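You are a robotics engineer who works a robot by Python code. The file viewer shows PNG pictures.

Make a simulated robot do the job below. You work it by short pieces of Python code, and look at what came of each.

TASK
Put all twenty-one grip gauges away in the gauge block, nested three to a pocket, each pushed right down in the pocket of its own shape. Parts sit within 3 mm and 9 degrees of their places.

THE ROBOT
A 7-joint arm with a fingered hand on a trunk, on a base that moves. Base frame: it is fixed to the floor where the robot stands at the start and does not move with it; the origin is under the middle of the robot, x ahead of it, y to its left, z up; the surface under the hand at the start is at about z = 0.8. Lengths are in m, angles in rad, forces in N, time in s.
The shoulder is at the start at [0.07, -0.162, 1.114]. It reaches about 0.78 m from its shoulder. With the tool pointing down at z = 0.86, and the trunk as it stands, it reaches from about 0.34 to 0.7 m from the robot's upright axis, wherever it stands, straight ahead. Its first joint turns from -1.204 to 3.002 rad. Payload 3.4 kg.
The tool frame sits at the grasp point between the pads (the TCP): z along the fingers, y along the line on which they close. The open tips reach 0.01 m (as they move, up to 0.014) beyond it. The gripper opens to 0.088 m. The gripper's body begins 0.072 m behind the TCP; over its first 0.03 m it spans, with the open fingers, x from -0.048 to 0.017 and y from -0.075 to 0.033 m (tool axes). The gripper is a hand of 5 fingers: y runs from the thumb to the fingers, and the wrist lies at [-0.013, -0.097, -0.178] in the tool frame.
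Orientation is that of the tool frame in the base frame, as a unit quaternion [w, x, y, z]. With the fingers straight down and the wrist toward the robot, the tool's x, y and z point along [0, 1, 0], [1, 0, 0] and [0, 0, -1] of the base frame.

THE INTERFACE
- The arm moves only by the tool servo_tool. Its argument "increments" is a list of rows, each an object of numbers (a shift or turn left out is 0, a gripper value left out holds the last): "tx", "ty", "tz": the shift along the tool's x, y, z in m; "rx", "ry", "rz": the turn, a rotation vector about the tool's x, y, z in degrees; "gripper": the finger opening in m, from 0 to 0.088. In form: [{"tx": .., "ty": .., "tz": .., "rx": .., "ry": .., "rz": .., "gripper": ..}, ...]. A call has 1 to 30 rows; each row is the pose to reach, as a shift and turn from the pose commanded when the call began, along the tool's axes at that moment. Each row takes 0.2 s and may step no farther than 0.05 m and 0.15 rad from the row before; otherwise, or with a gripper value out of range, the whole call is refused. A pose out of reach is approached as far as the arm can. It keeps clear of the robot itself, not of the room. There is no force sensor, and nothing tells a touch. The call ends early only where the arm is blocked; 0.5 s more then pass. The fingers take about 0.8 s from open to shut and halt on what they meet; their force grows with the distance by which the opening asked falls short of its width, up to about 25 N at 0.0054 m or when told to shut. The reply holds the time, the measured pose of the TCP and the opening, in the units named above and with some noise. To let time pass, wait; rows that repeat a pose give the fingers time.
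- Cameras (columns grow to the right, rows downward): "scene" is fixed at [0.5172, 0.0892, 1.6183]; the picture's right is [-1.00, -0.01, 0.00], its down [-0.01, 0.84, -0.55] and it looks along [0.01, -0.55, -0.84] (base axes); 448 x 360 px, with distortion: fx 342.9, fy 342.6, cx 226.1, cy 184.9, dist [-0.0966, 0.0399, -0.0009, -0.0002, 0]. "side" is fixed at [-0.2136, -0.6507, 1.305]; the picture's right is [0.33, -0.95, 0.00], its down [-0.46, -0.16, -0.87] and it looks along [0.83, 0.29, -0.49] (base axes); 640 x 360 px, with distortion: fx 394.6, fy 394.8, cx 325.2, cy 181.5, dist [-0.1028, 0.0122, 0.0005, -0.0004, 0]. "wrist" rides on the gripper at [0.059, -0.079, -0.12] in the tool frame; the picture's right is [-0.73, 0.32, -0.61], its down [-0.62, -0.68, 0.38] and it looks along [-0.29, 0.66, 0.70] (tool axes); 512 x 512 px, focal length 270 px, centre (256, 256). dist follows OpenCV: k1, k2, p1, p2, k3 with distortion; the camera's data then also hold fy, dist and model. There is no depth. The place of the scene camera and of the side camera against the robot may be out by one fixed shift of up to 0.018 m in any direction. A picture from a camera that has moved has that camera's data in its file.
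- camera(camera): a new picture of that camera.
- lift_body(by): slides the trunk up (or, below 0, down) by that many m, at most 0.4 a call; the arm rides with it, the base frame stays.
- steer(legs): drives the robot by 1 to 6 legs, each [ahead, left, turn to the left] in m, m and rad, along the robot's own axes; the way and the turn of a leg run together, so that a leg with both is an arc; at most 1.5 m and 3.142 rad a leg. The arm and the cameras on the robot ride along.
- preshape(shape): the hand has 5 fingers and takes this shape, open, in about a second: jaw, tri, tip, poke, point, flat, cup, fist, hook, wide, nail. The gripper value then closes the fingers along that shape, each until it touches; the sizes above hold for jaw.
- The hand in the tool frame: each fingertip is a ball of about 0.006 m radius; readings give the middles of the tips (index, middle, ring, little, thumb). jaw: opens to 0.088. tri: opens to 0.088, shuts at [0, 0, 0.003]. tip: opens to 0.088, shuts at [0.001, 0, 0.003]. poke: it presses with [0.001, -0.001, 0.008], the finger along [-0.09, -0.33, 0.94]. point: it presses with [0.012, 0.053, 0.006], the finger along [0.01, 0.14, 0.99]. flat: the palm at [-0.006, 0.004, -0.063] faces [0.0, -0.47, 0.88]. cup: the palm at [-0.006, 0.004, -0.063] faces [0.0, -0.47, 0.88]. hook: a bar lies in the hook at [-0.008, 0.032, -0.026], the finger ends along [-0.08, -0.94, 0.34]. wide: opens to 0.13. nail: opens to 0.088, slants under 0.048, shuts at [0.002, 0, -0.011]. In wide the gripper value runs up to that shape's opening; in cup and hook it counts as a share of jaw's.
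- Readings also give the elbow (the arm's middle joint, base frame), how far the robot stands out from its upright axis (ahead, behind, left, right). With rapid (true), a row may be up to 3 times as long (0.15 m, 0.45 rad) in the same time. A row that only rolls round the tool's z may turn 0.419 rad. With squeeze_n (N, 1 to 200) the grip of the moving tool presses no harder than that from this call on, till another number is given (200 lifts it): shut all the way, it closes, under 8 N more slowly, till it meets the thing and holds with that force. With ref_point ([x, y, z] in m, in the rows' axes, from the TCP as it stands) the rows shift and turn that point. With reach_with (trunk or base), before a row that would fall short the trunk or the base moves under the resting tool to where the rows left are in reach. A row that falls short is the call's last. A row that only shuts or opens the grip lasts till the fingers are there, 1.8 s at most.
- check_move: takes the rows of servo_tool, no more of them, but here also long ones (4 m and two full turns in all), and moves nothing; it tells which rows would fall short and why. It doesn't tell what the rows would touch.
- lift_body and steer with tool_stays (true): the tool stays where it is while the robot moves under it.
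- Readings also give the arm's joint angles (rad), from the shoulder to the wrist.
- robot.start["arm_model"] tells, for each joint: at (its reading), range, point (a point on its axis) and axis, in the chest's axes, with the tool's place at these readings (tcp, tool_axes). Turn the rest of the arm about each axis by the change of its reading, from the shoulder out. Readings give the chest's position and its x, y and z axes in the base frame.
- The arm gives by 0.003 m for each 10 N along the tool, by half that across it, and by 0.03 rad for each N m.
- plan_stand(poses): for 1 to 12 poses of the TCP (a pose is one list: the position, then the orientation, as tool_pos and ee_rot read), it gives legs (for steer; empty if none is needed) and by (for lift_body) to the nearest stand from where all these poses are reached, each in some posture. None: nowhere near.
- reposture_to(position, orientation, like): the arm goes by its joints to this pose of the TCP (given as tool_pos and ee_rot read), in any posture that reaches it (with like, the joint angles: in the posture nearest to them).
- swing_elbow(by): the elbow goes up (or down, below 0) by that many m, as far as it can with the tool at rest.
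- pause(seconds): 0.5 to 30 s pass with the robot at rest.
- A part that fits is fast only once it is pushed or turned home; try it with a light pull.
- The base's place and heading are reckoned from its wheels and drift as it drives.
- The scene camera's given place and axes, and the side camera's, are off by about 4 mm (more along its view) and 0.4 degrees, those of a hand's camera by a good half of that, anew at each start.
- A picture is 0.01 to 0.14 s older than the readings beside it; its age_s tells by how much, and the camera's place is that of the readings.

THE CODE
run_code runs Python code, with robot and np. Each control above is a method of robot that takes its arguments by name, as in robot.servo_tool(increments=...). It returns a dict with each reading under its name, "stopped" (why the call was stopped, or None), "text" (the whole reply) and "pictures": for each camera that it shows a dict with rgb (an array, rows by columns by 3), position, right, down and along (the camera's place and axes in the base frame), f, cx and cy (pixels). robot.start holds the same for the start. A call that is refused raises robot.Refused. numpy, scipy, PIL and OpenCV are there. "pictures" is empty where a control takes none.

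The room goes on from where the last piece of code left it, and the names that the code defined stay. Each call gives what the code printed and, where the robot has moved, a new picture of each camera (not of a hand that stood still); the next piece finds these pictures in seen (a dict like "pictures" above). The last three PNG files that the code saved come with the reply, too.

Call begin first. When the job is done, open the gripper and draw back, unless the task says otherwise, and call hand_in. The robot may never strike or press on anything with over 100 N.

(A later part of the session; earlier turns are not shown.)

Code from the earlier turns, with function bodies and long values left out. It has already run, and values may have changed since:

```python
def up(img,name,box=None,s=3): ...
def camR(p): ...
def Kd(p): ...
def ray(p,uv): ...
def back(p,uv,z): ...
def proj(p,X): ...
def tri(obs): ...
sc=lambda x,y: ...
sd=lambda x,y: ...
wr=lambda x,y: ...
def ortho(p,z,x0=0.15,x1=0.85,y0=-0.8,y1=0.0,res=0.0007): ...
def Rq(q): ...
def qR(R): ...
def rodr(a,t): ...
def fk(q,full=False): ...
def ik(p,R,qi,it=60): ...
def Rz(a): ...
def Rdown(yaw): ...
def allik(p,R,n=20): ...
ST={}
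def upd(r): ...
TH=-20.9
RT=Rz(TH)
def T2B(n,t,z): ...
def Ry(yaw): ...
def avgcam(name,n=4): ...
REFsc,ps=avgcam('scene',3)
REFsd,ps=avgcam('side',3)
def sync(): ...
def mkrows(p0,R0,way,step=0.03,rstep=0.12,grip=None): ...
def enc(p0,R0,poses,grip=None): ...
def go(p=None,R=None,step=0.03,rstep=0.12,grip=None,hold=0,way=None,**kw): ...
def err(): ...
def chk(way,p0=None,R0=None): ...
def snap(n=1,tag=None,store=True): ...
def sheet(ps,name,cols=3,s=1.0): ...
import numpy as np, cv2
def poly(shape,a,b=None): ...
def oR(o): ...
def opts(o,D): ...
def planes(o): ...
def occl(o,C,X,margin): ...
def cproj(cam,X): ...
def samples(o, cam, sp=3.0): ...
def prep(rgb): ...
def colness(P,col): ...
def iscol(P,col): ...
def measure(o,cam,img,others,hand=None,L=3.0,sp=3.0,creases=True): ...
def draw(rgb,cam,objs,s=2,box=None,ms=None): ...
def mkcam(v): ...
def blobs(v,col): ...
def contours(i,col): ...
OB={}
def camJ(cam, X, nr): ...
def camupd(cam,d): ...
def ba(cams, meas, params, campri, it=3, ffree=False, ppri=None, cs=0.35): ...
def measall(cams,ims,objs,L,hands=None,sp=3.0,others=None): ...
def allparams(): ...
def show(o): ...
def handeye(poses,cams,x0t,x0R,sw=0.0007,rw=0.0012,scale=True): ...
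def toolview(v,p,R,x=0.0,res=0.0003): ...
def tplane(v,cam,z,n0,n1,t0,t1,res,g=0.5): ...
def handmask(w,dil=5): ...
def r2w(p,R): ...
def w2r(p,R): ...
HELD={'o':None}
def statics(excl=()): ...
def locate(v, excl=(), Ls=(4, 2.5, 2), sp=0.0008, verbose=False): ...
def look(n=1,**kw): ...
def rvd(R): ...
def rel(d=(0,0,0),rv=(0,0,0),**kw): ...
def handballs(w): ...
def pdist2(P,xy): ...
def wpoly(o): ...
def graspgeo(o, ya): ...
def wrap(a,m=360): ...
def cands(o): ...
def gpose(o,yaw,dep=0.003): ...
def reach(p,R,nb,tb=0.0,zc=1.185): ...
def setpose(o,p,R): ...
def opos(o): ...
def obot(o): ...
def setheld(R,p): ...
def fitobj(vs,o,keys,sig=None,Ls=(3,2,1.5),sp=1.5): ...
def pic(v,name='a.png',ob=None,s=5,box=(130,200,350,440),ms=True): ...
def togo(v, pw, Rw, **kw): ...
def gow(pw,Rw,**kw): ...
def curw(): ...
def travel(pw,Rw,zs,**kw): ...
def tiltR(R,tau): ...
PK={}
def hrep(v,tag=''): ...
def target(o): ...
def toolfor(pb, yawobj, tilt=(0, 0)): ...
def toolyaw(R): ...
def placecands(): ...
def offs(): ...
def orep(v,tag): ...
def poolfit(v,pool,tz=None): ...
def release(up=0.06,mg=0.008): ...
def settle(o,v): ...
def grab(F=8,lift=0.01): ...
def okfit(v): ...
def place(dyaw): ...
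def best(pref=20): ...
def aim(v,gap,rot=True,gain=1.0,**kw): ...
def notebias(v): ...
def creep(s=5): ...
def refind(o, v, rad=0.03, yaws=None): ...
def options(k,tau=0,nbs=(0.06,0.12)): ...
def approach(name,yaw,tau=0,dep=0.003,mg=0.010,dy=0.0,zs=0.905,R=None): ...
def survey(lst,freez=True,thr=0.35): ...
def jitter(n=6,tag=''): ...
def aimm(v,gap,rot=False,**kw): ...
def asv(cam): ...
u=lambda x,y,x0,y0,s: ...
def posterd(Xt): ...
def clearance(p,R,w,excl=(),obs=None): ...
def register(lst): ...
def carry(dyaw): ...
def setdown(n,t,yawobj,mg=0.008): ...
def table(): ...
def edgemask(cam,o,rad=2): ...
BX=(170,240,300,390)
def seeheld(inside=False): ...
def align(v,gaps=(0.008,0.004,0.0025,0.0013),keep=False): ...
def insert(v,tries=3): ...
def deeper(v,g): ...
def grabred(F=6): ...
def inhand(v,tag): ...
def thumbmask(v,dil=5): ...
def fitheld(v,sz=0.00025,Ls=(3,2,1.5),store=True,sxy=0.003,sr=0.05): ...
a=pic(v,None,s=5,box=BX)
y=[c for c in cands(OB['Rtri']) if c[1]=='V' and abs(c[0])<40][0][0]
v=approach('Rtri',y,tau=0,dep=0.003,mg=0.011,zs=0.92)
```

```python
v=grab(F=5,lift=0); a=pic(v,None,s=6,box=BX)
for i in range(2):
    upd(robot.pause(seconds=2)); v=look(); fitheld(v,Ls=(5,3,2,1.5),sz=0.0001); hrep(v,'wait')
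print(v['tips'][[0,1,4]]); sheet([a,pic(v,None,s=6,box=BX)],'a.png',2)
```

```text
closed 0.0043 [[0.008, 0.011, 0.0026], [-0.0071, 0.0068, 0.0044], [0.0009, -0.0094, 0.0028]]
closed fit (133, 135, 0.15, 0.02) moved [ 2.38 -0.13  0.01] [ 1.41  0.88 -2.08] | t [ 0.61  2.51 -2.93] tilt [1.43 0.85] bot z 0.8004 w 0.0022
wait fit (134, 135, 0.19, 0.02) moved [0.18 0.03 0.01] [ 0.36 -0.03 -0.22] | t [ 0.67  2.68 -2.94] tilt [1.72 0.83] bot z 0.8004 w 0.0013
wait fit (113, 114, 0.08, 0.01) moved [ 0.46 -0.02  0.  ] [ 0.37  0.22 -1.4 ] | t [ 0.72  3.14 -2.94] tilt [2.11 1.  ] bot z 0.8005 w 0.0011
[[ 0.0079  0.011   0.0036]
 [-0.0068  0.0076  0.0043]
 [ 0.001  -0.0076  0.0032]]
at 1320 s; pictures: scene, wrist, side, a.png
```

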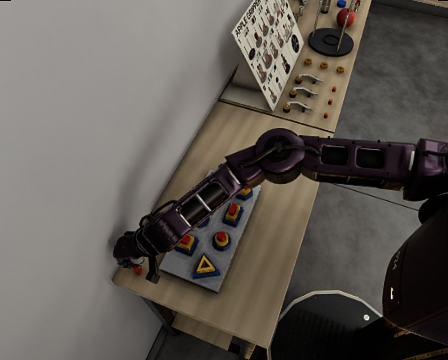

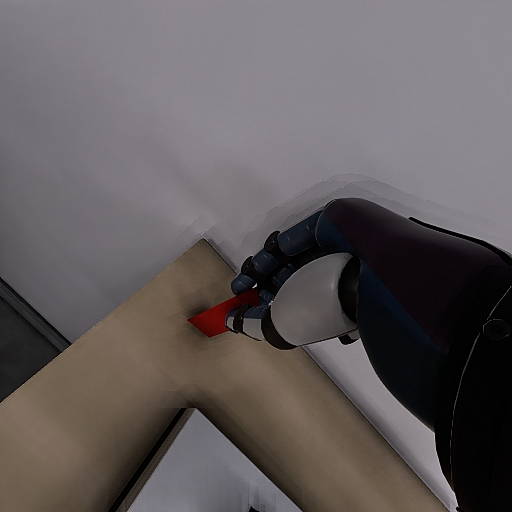

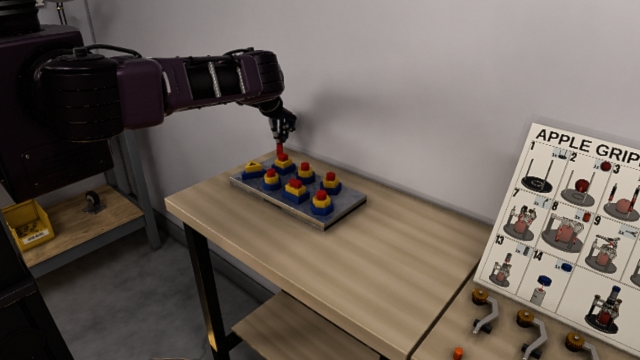

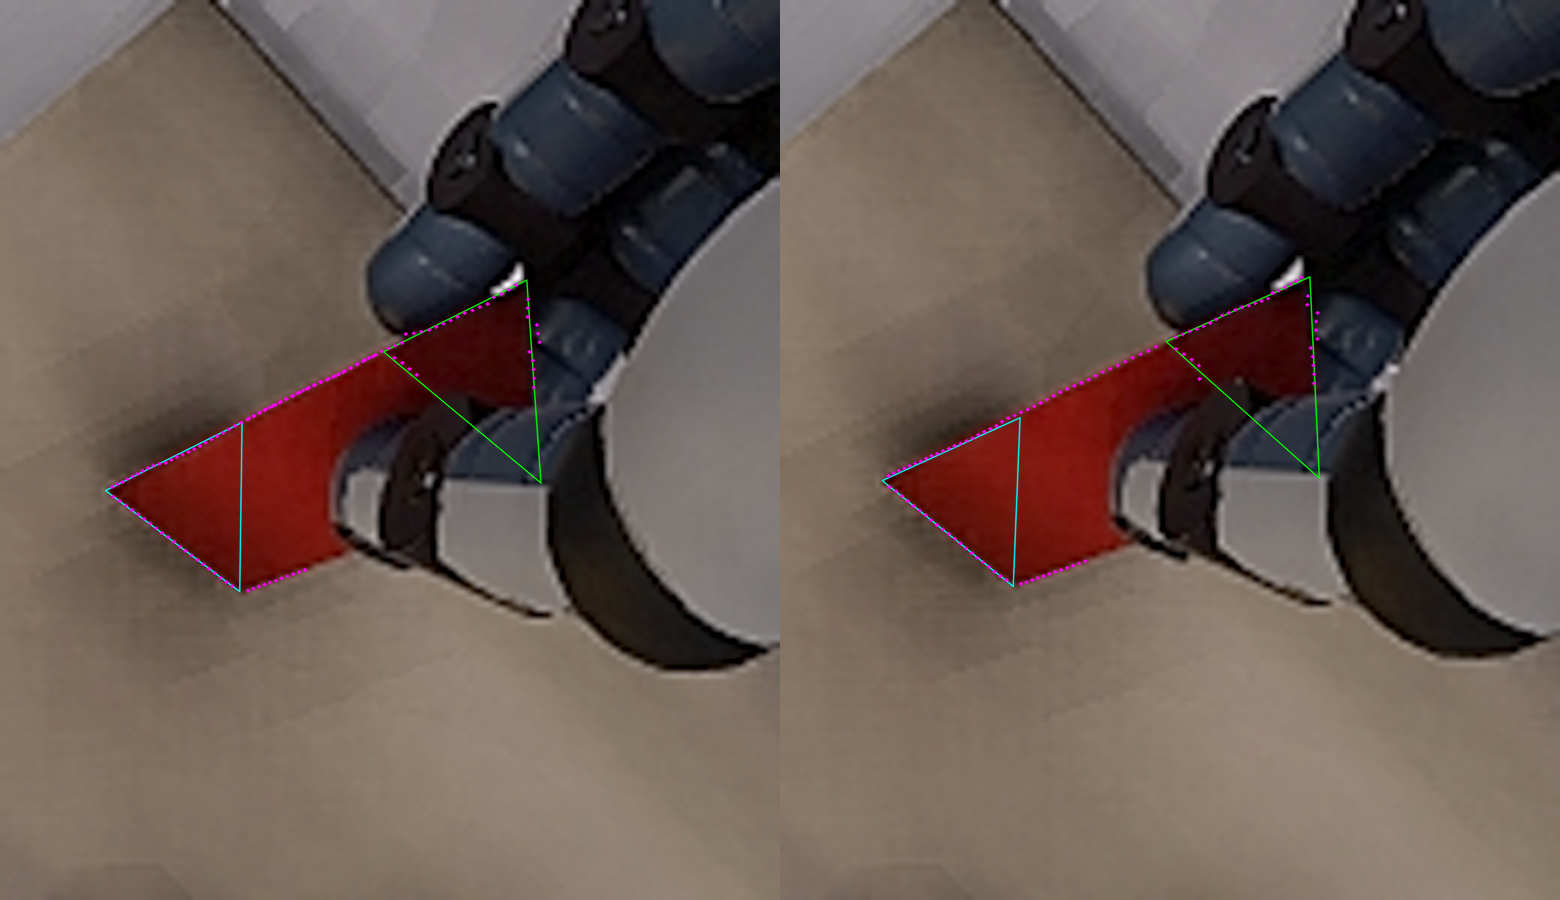

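```python
def yh(v): return wrap(np.degrees(HELD['o']['yaw'])-TH-toolyaw(v['wR'])-60,120)
for i in range(3):
    upd(robot.pause(seconds=4)); v=look(); fitheld(v,Ls=(5,3,2,1.5),sz=0.0001); hrep(v,'table'); print('  %.1f'%yh(v))
assert HELD['t'][1]<0.005 and abs(yh(v))<12
rel((0,0,0.0025))
for i in range(5):
    upd(robot.pause(seconds=4)); v=look(); fitheld(v,Ls=(5,3,2,1.5),sz=0.0001); hrep(v,'air'); print('  %.1f'%yh(v))
print(v['tips'][[0,1,4]],placecands()); pic(v,s=6,box=BX);
```

```text
table fit (110, 113, 0.11, 0.01) moved [ 0.11 -0.17  0.  ] [0.15 0.25 0.84] | t [ 0.57  3.28 -2.94] tilt [2.24 1.28] bot z 0.8005 w 0.0021
  -3.0
table fit (111, 115, 0.12, 0.0) moved [ 0.02 -0.06  0.  ] [ 0.11  0.04 -0.06] | t [ 0.52  3.32 -2.95] tilt [2.4  1.35] bot z 0.8004 w 0.0021
  -3.0
table fit (107, 108, 0.09, 0.03) moved [-0.86 -0.49  0.  ] [-1.73 -0.34 -0.57] | t [-0.11  2.54 -2.95] tilt [0.65 0.96] bot z 0.8004 w 0.0017
  -3.6
air fit (100, 107, 0.41, 0.18) moved [0.66 0.27 0.  ] [-0.45  0.63  2.29] | t [ 0.26  3.15 -2.95] tilt [0.2  1.67] bot z 0.8038 w 0.0003
  -1.3
air fit (105, 109, 0.18, 0.01) moved [-0.4   0.21  0.  ] [-0.28 -0.59  0.08] | t [ 0.4   2.72 -2.95] tilt [-0.09  1.08] bot z 0.8038 w 0.0007
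  -1.2
air fit (106, 109, 0.16, 0.02) moved [-0.01 -0.    0.  ] [ 0.04  0.   -0.06] | t [ 0.4   2.71 -2.95] tilt [-0.05  1.08] bot z 0.8038 w 0.0007
  -1.3
air fit (106, 109, 0.16, 0.01) moved [ 0.03 -0.02  0.  ] [ 0.01  0.03 -0.  ] | t [ 0.38  2.74 -2.95] tilt [-0.04  1.11] bot z 0.8038 w 0.0007
  -1.3
air fit (106, 109, 0.17, 0.02) moved [ 0.06 -0.06  0.  ] [0.08 0.07 0.02] | t [ 0.33  2.8  -2.95] tilt [0.04 1.17] bot z 0.8038 w 0.0007
  -1.3
[[ 0.0083  0.0103  0.0046]
 [-0.0074  0.0082  0.0047]
 [ 0.0004 -0.0088  0.0035]] [(np.float64(-58.4), 240, 28, 'Ysq'), (np.float64(61.6), 0, 40, 'Rsq')]
at 1356 s; pictures: scene, wrist, side, a.png
```

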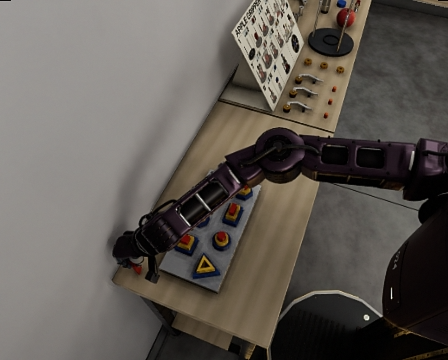

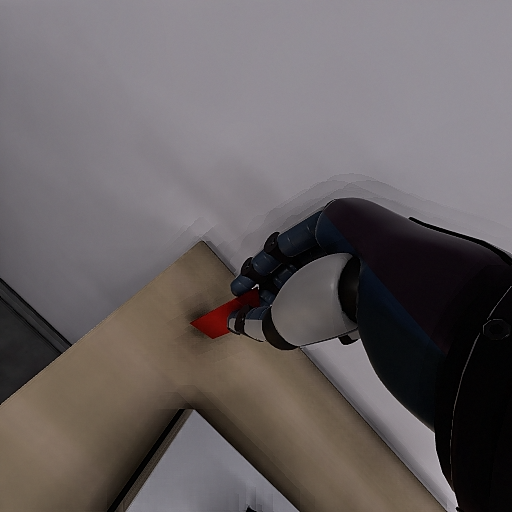

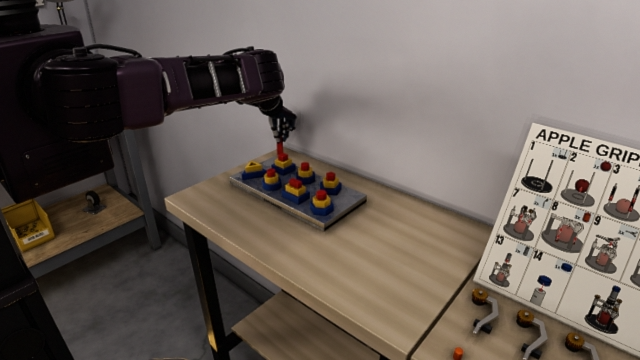

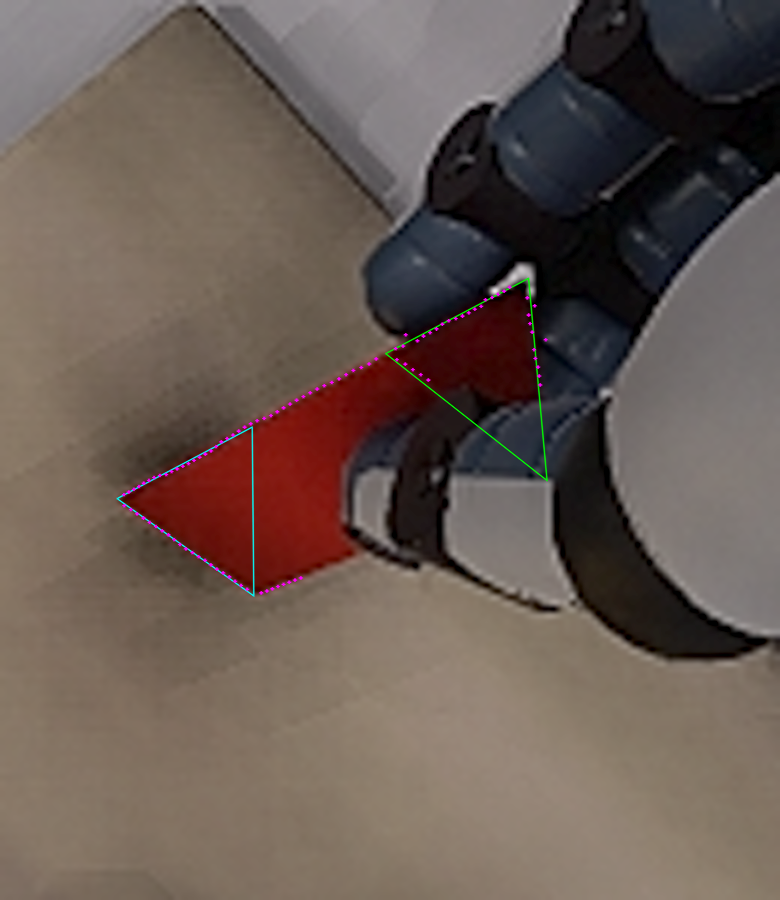

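```python
rel(RT@np.array([-0.012,-0.004,0.004])); v=look(); inhand(v,'pre')
v=carry(0); a=pic(v,None,s=7,box=BX,ob=[OB['Ytri'],OB['Rtri']]); v=align(v,gaps=(0.008,0.004,0.0025)); sheet([a,pic(v,None,s=7,box=BX,ob=[OB['Ytri'],OB['Rtri']])],'a.png',2); up(v['rgb'],'b.png',(170,270,270,360),10)
```

```text
pre (106, 109, 0.12, 0.02) bot [-0.28  1.84 52.59] [-0.08  0.13  0.01] [-0.1 -0.1 -0. ]
high (93, 95, 0.07, 0.02) bot [-0.14  2.59 52.61] [0.48 0.42 0.  ] [0.2 0.  0.4]
target (138, 138, 0.18, 0.0) [-0.14  0.13  0.  ]
mid (76, 78, 0.1, 0.0) bot [-0.03  2.48 52.61] [-0.18 -0.03  0.01] [ 0. -0. -0.]
[[-0.3, 0.5, 8.2], [0.6, -0.4, 3.8], [0.6, 0.2, 1.9], [-0.4, 0.1, 2.7], [-0.6, -0.1, 1.3], [-0.0, -0.3, 1.8]]
aligned off [-0.05 -0.31  1.85] yaw -0.15 tilt [ 0.27 -0.13] fit (61, 63, 0.08, 0.02) inhand [-0.03  0.01  0.  ] [ 0.  -0.1  0. ] loc 546 0.21
at 1368 s; pictures: scene, wrist, side, a.png, b.png
```

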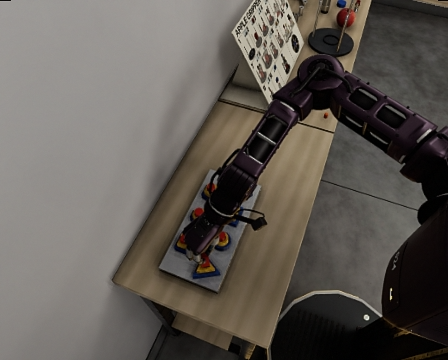

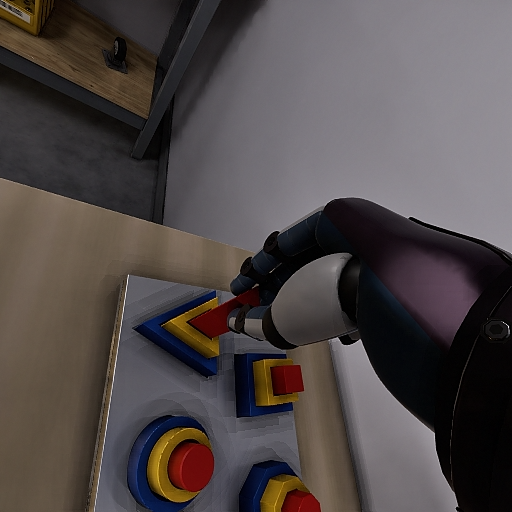

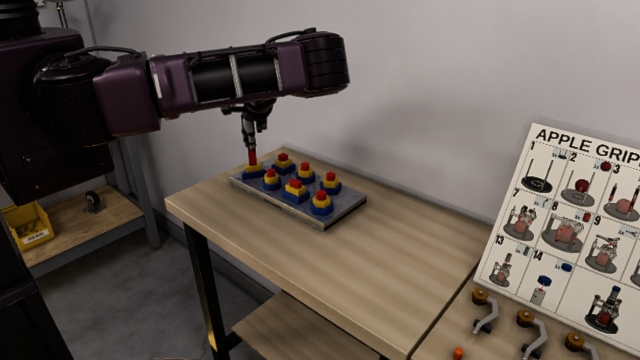

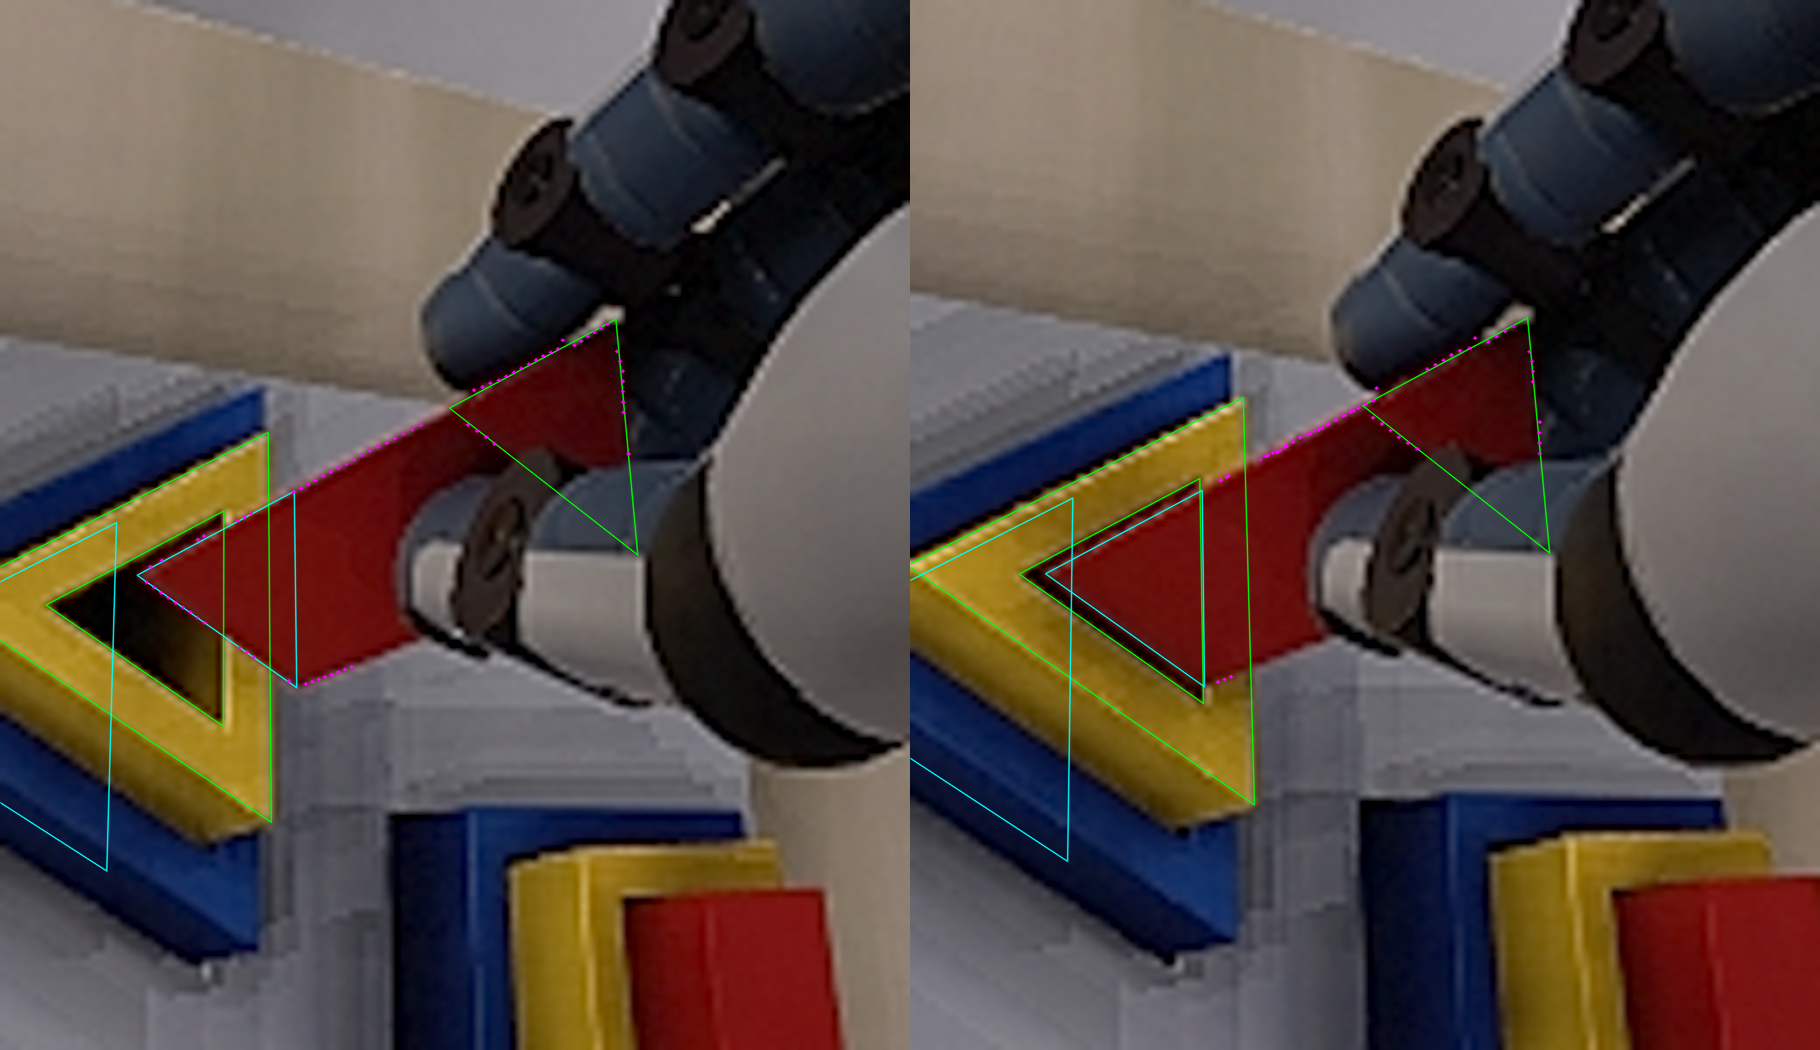

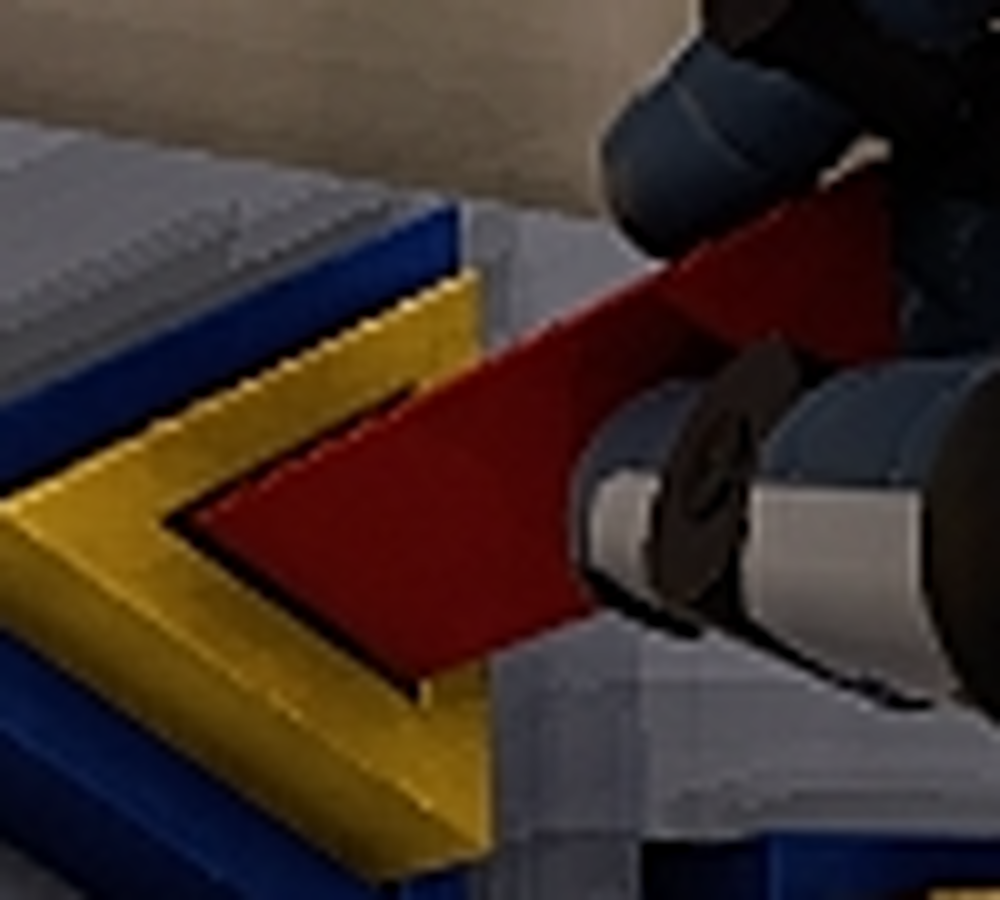

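```python
o=HELD['o']; v=seeheld(); v=align(v,gaps=(0.0013,),keep=True); v,ok=insert(v)
if ok:
    b=pic(v,None,s=4); v=release(mg=0.010); settle(o,v); sheet([b,pic(v,None,s=4,box=(90,200,310,440),ob=[])],'a.png',2)
```

```text
[[0.0, -0.3, 1.8]]
aligned off [ 0.   -0.28  1.82] yaw -0.21 tilt [ 0.32 -0.25] fit (62, 63, 0.1, 0.03) inhand [-0.02  0.02  0.  ] [-0.1  0.   0.1] loc 547 0.21
in off [-0.57  0.61 -1.33] yaw -0.21 tilt [ 0.29 -0.25] fit (49, 51, 0.07, 0.04) inhand [ 0.   -0.02  0.01] [ 0.  -0.1 -0.1] loc 547 0.23
in off [ 0.11  0.88 -3.91] yaw -0.21 tilt [ 0.32 -0.25] fit (50, 51, 0.06, 0.02) inhand [0.02 0.04 0.05] [-0.6 -0.   0.6] loc 546 0.23
in off [ -0.35   0.86 -12.8 ] yaw -0.17 tilt [ 0.33 -0.24] fit (36, 38, 0.17, 0.03) inhand [-0.04 -0.   -0.01] [-0.1 -0.   0.3] loc 569 0.23
in off [  0.7    1.02 -21.77] yaw -0.08 tilt [ 0.3  -0.24] fit (30, 30, 0.11, 0.0) inhand [0.04 0.08 0.02] [-0.1 -0.1  1.1] loc 561 0.23
in off [  0.47   0.34 -30.5 ] yaw -0.03 tilt [ 0.3  -0.23] fit (28, 30, 0.15, 0.0) inhand [ 0.02 -0.05  0.01] [0.5 0.1 0.5] loc 528 0.24
in off [  0.3   -0.24 -39.32] yaw 0.02 tilt [ 0.3 -0.2] fit (28, 30, 0.16, 0.04) inhand [-0.    0.08  0.02] [-0.  -0.1 -1. ] loc 511 0.22
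press off [  0.26  -0.31 -42.55] yaw 0.09 tilt [ 0.3  -0.28] fit (34, 37, 0.21, 0.06) inhand [0.31 0.06 0.12] [-0.1 -0.2 -2.8] loc 490 0.21
  floor at -41.62
seated Rtri (60, 60, 0.23, 0.07) off [-1.   -0.08 14.76] bottom 0.8115 yaw -3.73
  at floor: off pocket [-1.23  0.26] (57, 58, 0.26, 0.07)
at 1384 s; pictures: scene, wrist, side, a.png
```

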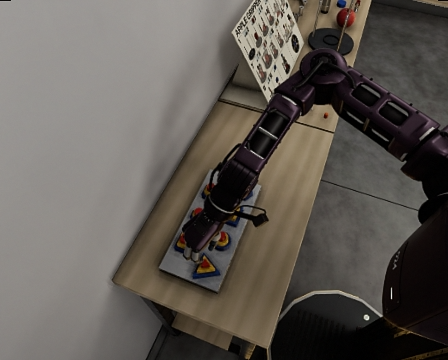

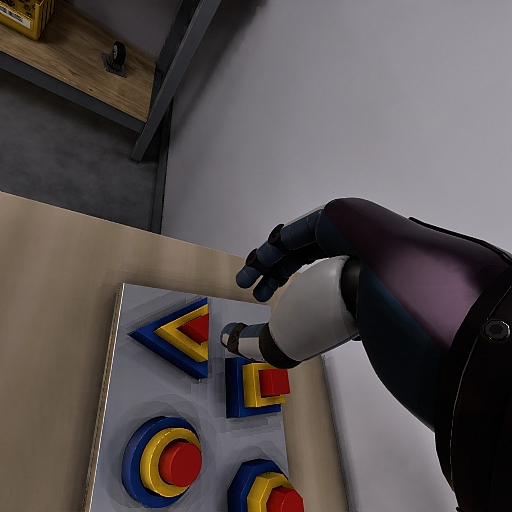

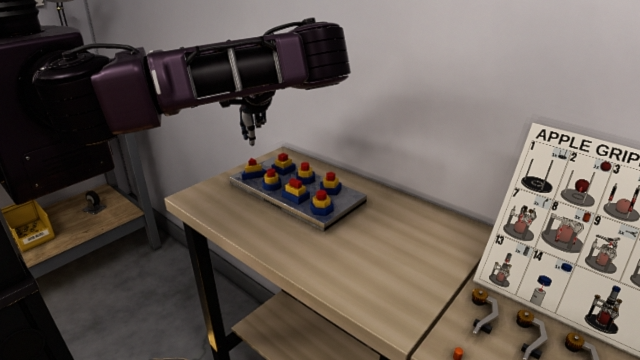

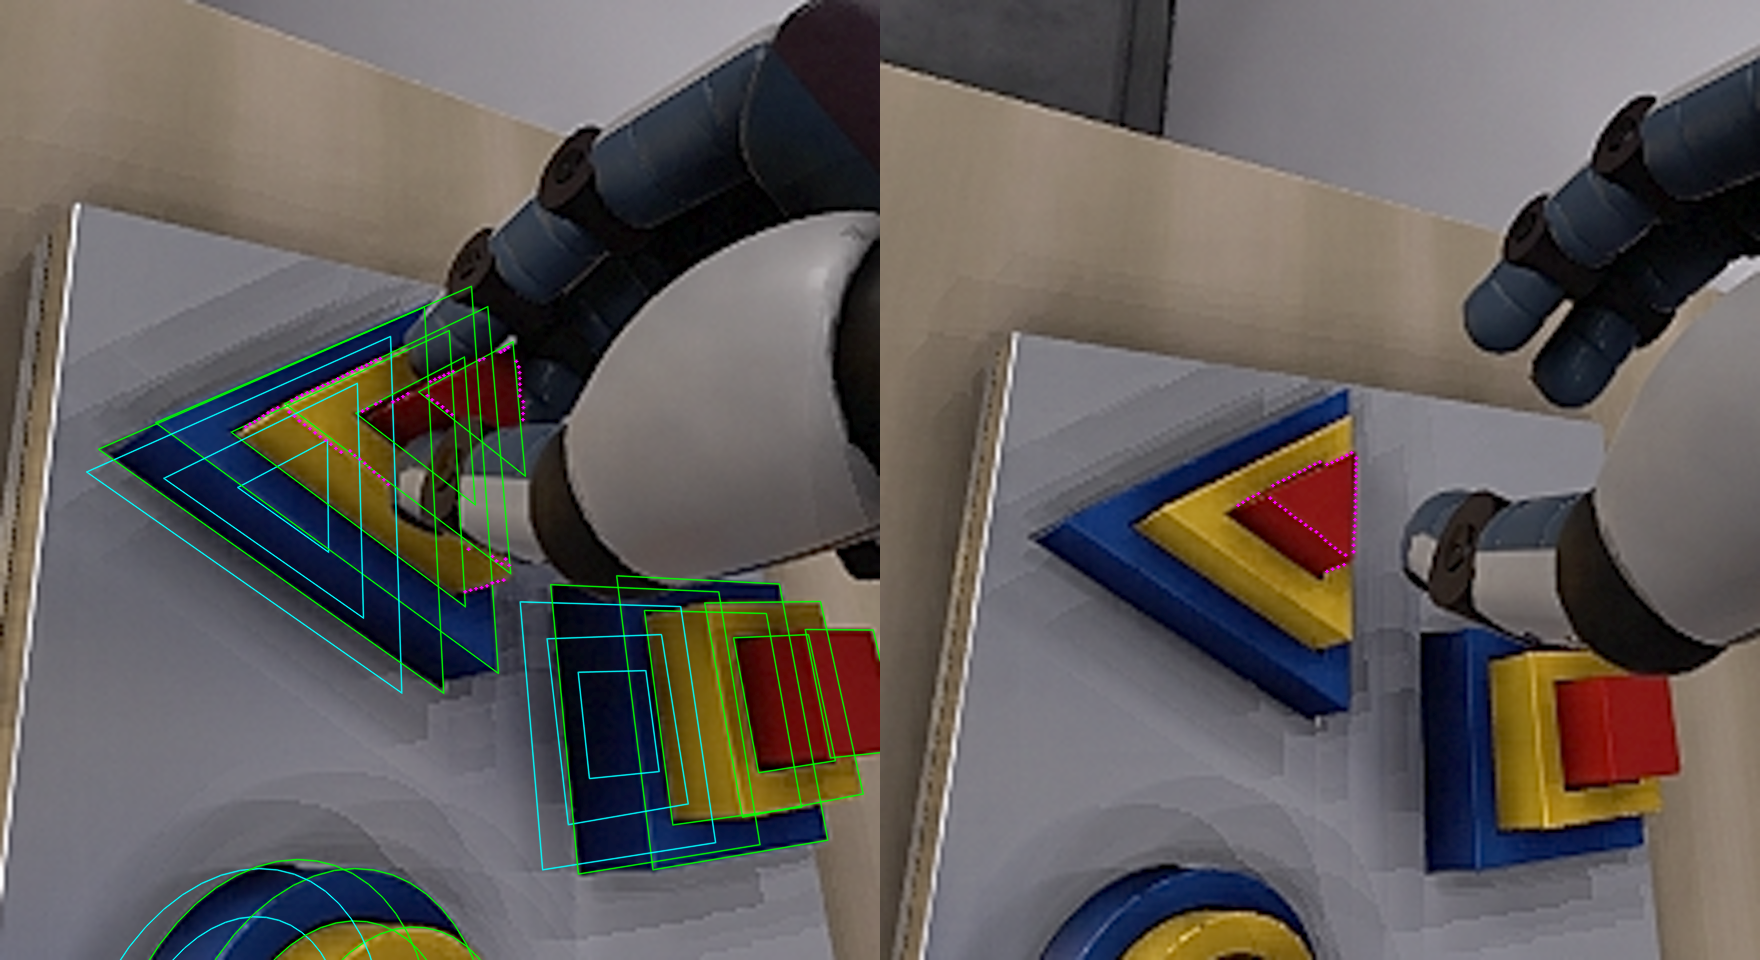

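```python
survey([(0.63,0.0,0.94,45),(0.62,0.05,0.94,10),(0.66,-0.04,0.94,-15),(0.61,-0.10,0.94,5),(0.68,-0.12,0.94,35),(0.62,-0.22,0.94,45),(0.66,-0.2,0.94,-20)],thr=0.6); table()
```

```text
bottoms {'Rtri': np.float64(-0.19), 'Rrect': np.float64(0.2), 'Bsq': np.float64(-0.12), 'Rhex': np.float64(-0.17), 'Ycirc': np.float64(0.2), 'Ypent': np.float64(-0.66), 'Rsq': np.float64(-0.04), 'Yrect': np.float64(0.28), 'Rcirc': np.float64(-0.14), 'Bpent': np.float64(-0.26), 'Ysq': np.float64(-0.02), 'Yhex': np.float64(0.1), 'Bhex': np.float64(-0.18), 'Btri': np.float64(-0.33), 'Brect': np.float64(-0.06), 'Roct': np.float64(-0.32), 'Bcirc': np.float64(-0.19), 'Rpent': np.float64(-0.31), 'Yoct': np.float64(0.0), 'Boct': np.float64(-0.04), 'Ytri': np.float64(0.41)}
(5658, np.float64(0.19672258921959446), np.float64(0.06468716861081654))
Rtri changed [-0.13 -0.43] 1.77
Ypent changed [-0.07 -0.24] -1.03
Ytri changed [-0.15 -0.75] -0.47
pocket res {'Ptri': 0.02, 'Psq': -0.1, 'Pcirc': -0.02, 'Poct': -0.02, 'Prect': -0.05, 'Ppent': -0.03, 'Phex': -0.07, 'K': -0.05}
tri B [-0.1 -0.4] yaw 0.1 | Y [-0.9 -0.5] yaw -0.0 | R [-1.4 -0.2] yaw -2.0
sq B [ 0.5 -0.7] yaw 0.0 | Y [ 0.5 -0.4] yaw 1.6 | R [ 0.6 -0.4] yaw 0.3
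rect B [0.8 0.1] yaw 0.3 | Y [ 0.3 -0.2] yaw 1.1 | R [ 0.4 -0.6] yaw 2.5
pent B [0.3 0.2] yaw -1.7 | Y [-0.   0.2] yaw -2.8 | R [ 0.  -0.2] yaw -1.5
hex B [0.5 0.4] yaw 1.6 | Y [-0.1  0.6] yaw 2.1 | R [0.3 1.1] yaw 2.5
oct B [-0.3  0.4] yaw 0.3 | Y [-0.8  0.8] yaw 0.0 | R [-0.9  1.2] yaw 0.8
circ B [-0.4 -0.1] yaw 0.0 | Y [-0.4  0.5] yaw 0.0 | R [-0.8  0.2] yaw 0.0
at 1400 s; pictures: scene, wrist, side
```

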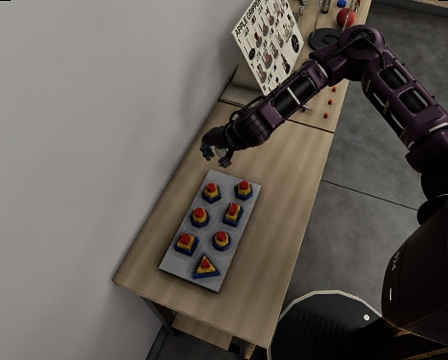

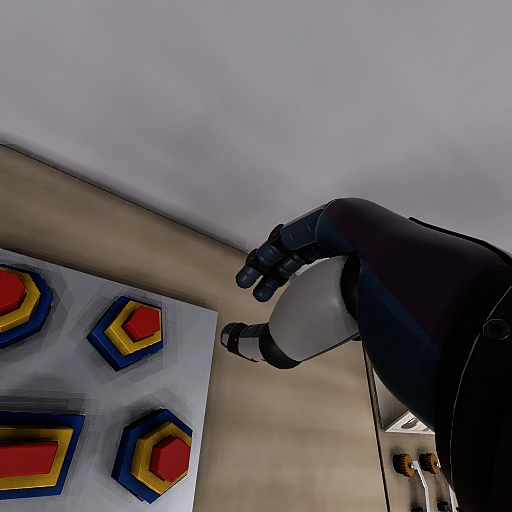

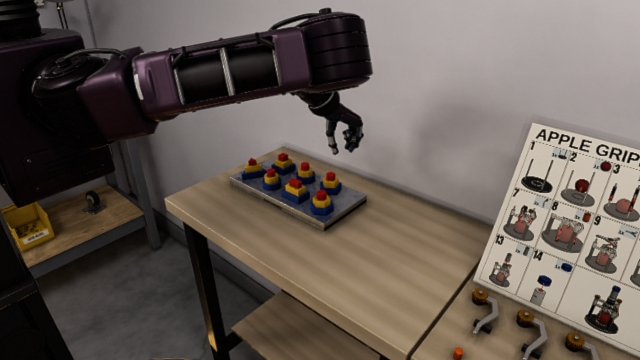

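```python
travel(T2B(0.55,-0.2,1.02),Ry(10),0.97)
go(grip=0.088)
robot.pause(seconds=2)
from PIL import Image
sc=robot.camera(camera='scene')['pictures']['scene']['rgb']
sd=robot.camera(camera='side')['pictures']['side']['rgb']
def _a(x):
    if isinstance(x,dict): x=x['rgb']
    return np.clip(np.asarray(x),0,255).astype(np.uint8)
Image.fromarray(np.hstack([_a(REFsc),_a(sc)])).resize((1792,720),Image.LANCZOS).save('cmp_sc.png')
Image.fromarray(np.vstack([_a(REFsd),_a(sd)])).resize((1152,1296),Image.LANCZOS).save('cmp_sd.png')
r=robot.pause(seconds=0.5); print(r['text'])
```

```text
clock: 1404.9
tool_pos: [0.4445, -0.3847, 1.0225]
ee_rot: [0.002, 0.771, 0.637, 0.0]
gripper_width: 0.0871
shape: tri
fingertips: [[0.0072, 0.0475, 0.0036], [-0.0071, 0.0502, 0.004], [-0.0208, -0.0055, -0.0467], [-0.0305, -0.0068, -0.0516], [-0.0004, -0.0509, 0.0006]]
joint angles: [2.107, 1.208, -2.021, 2.325, 1.187, -1.114, 1.045]
elbow: [0.1276, -0.5203, 1.2182]
trunk travel left (down, up): [-0.644, 0.296]
robot x, y, heading: [0.1044, -0.0376, -0.364]
stands out: [0.501, 0.261, 0.261, 0.511]
chest position: [0.1076, -0.0434, 1.1603]
chest axes: [[0.9342, -0.3567, -0.0004], [0.3567, 0.9342, 0.0021], [-0.0004, -0.002, 1.0]]
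at 1405 s; pictures: scene, wrist, side, cmp_sc.png, cmp_sd.png
```

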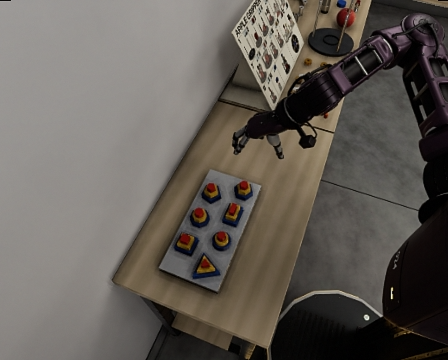

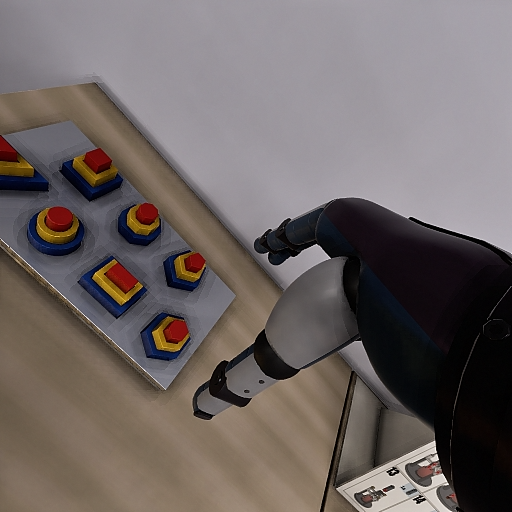

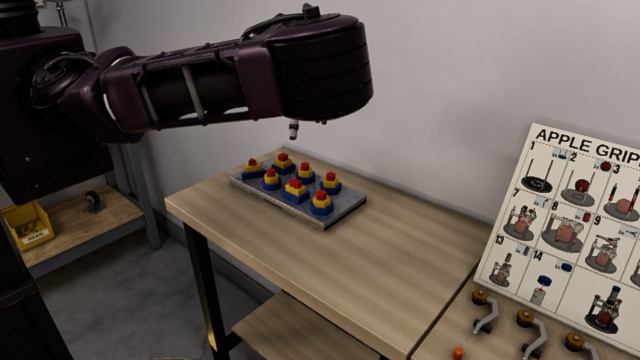

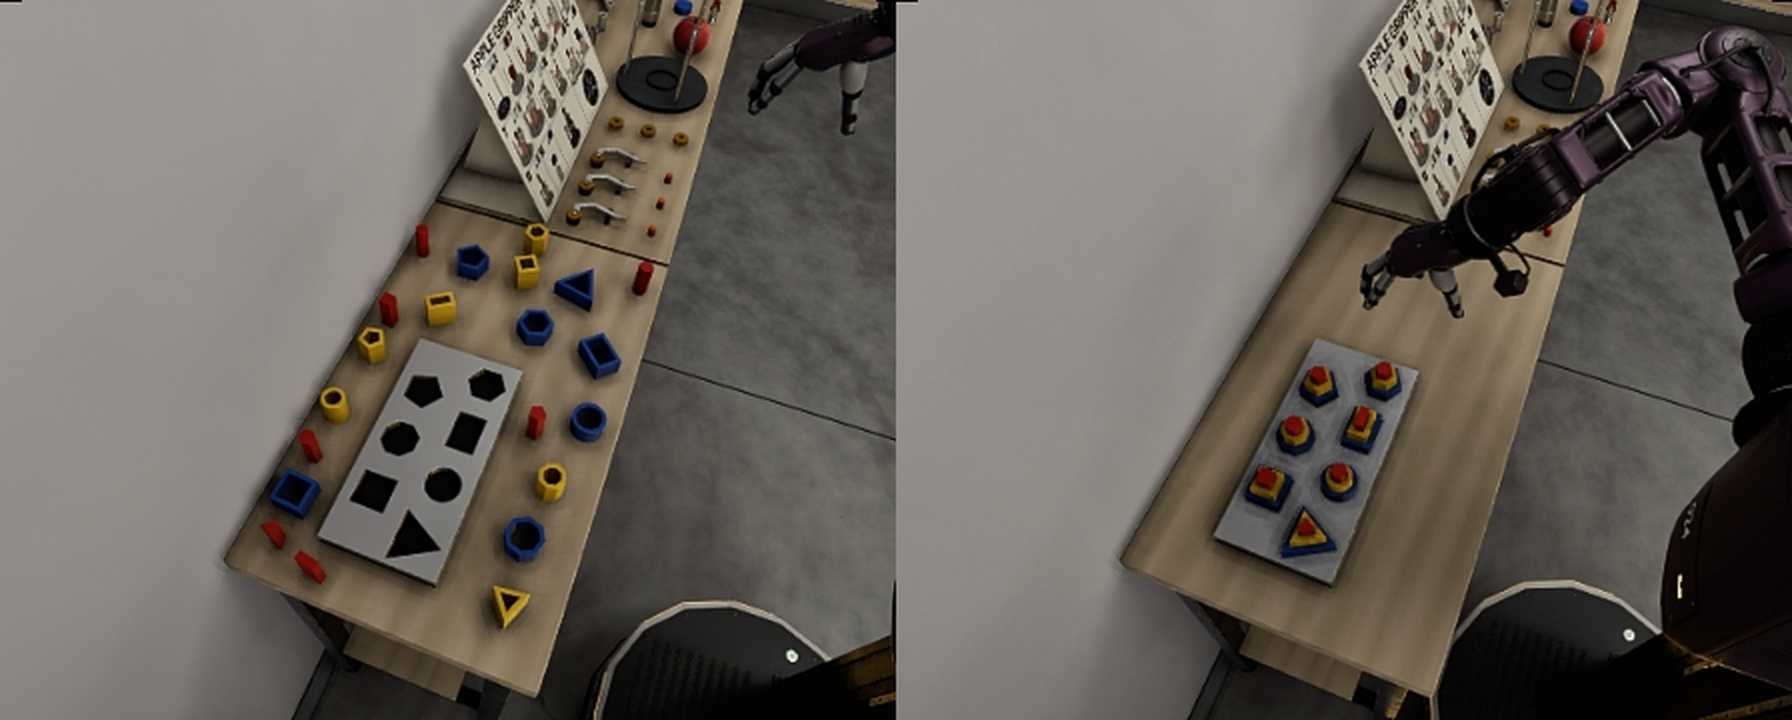

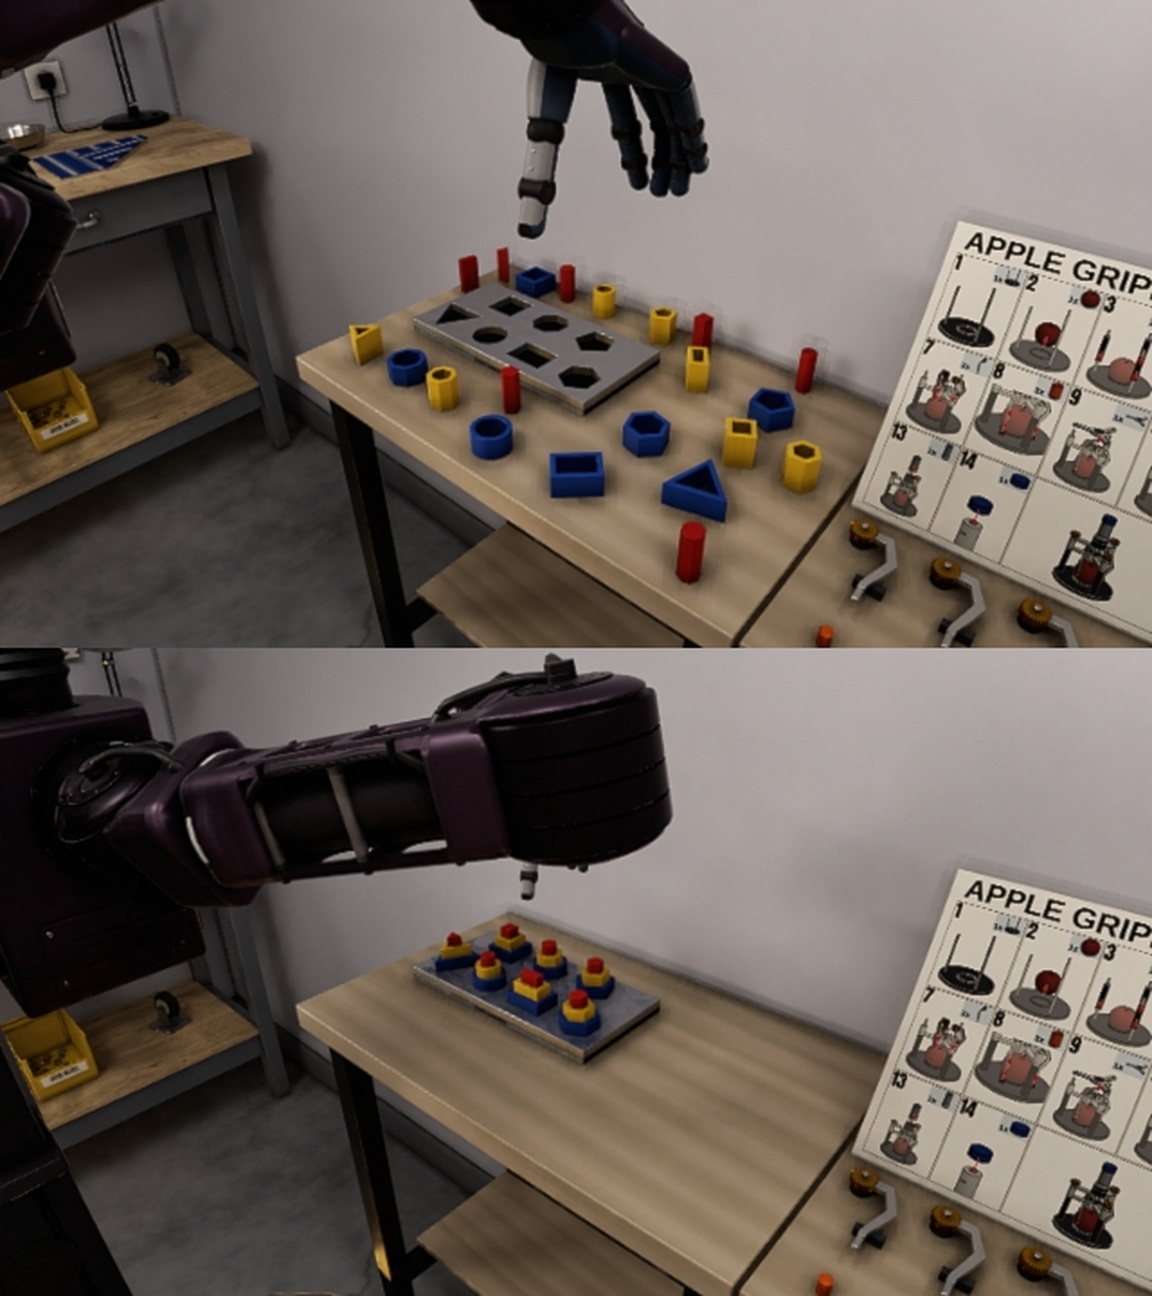

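Request:
hand_in()

```text
Handed in.
```

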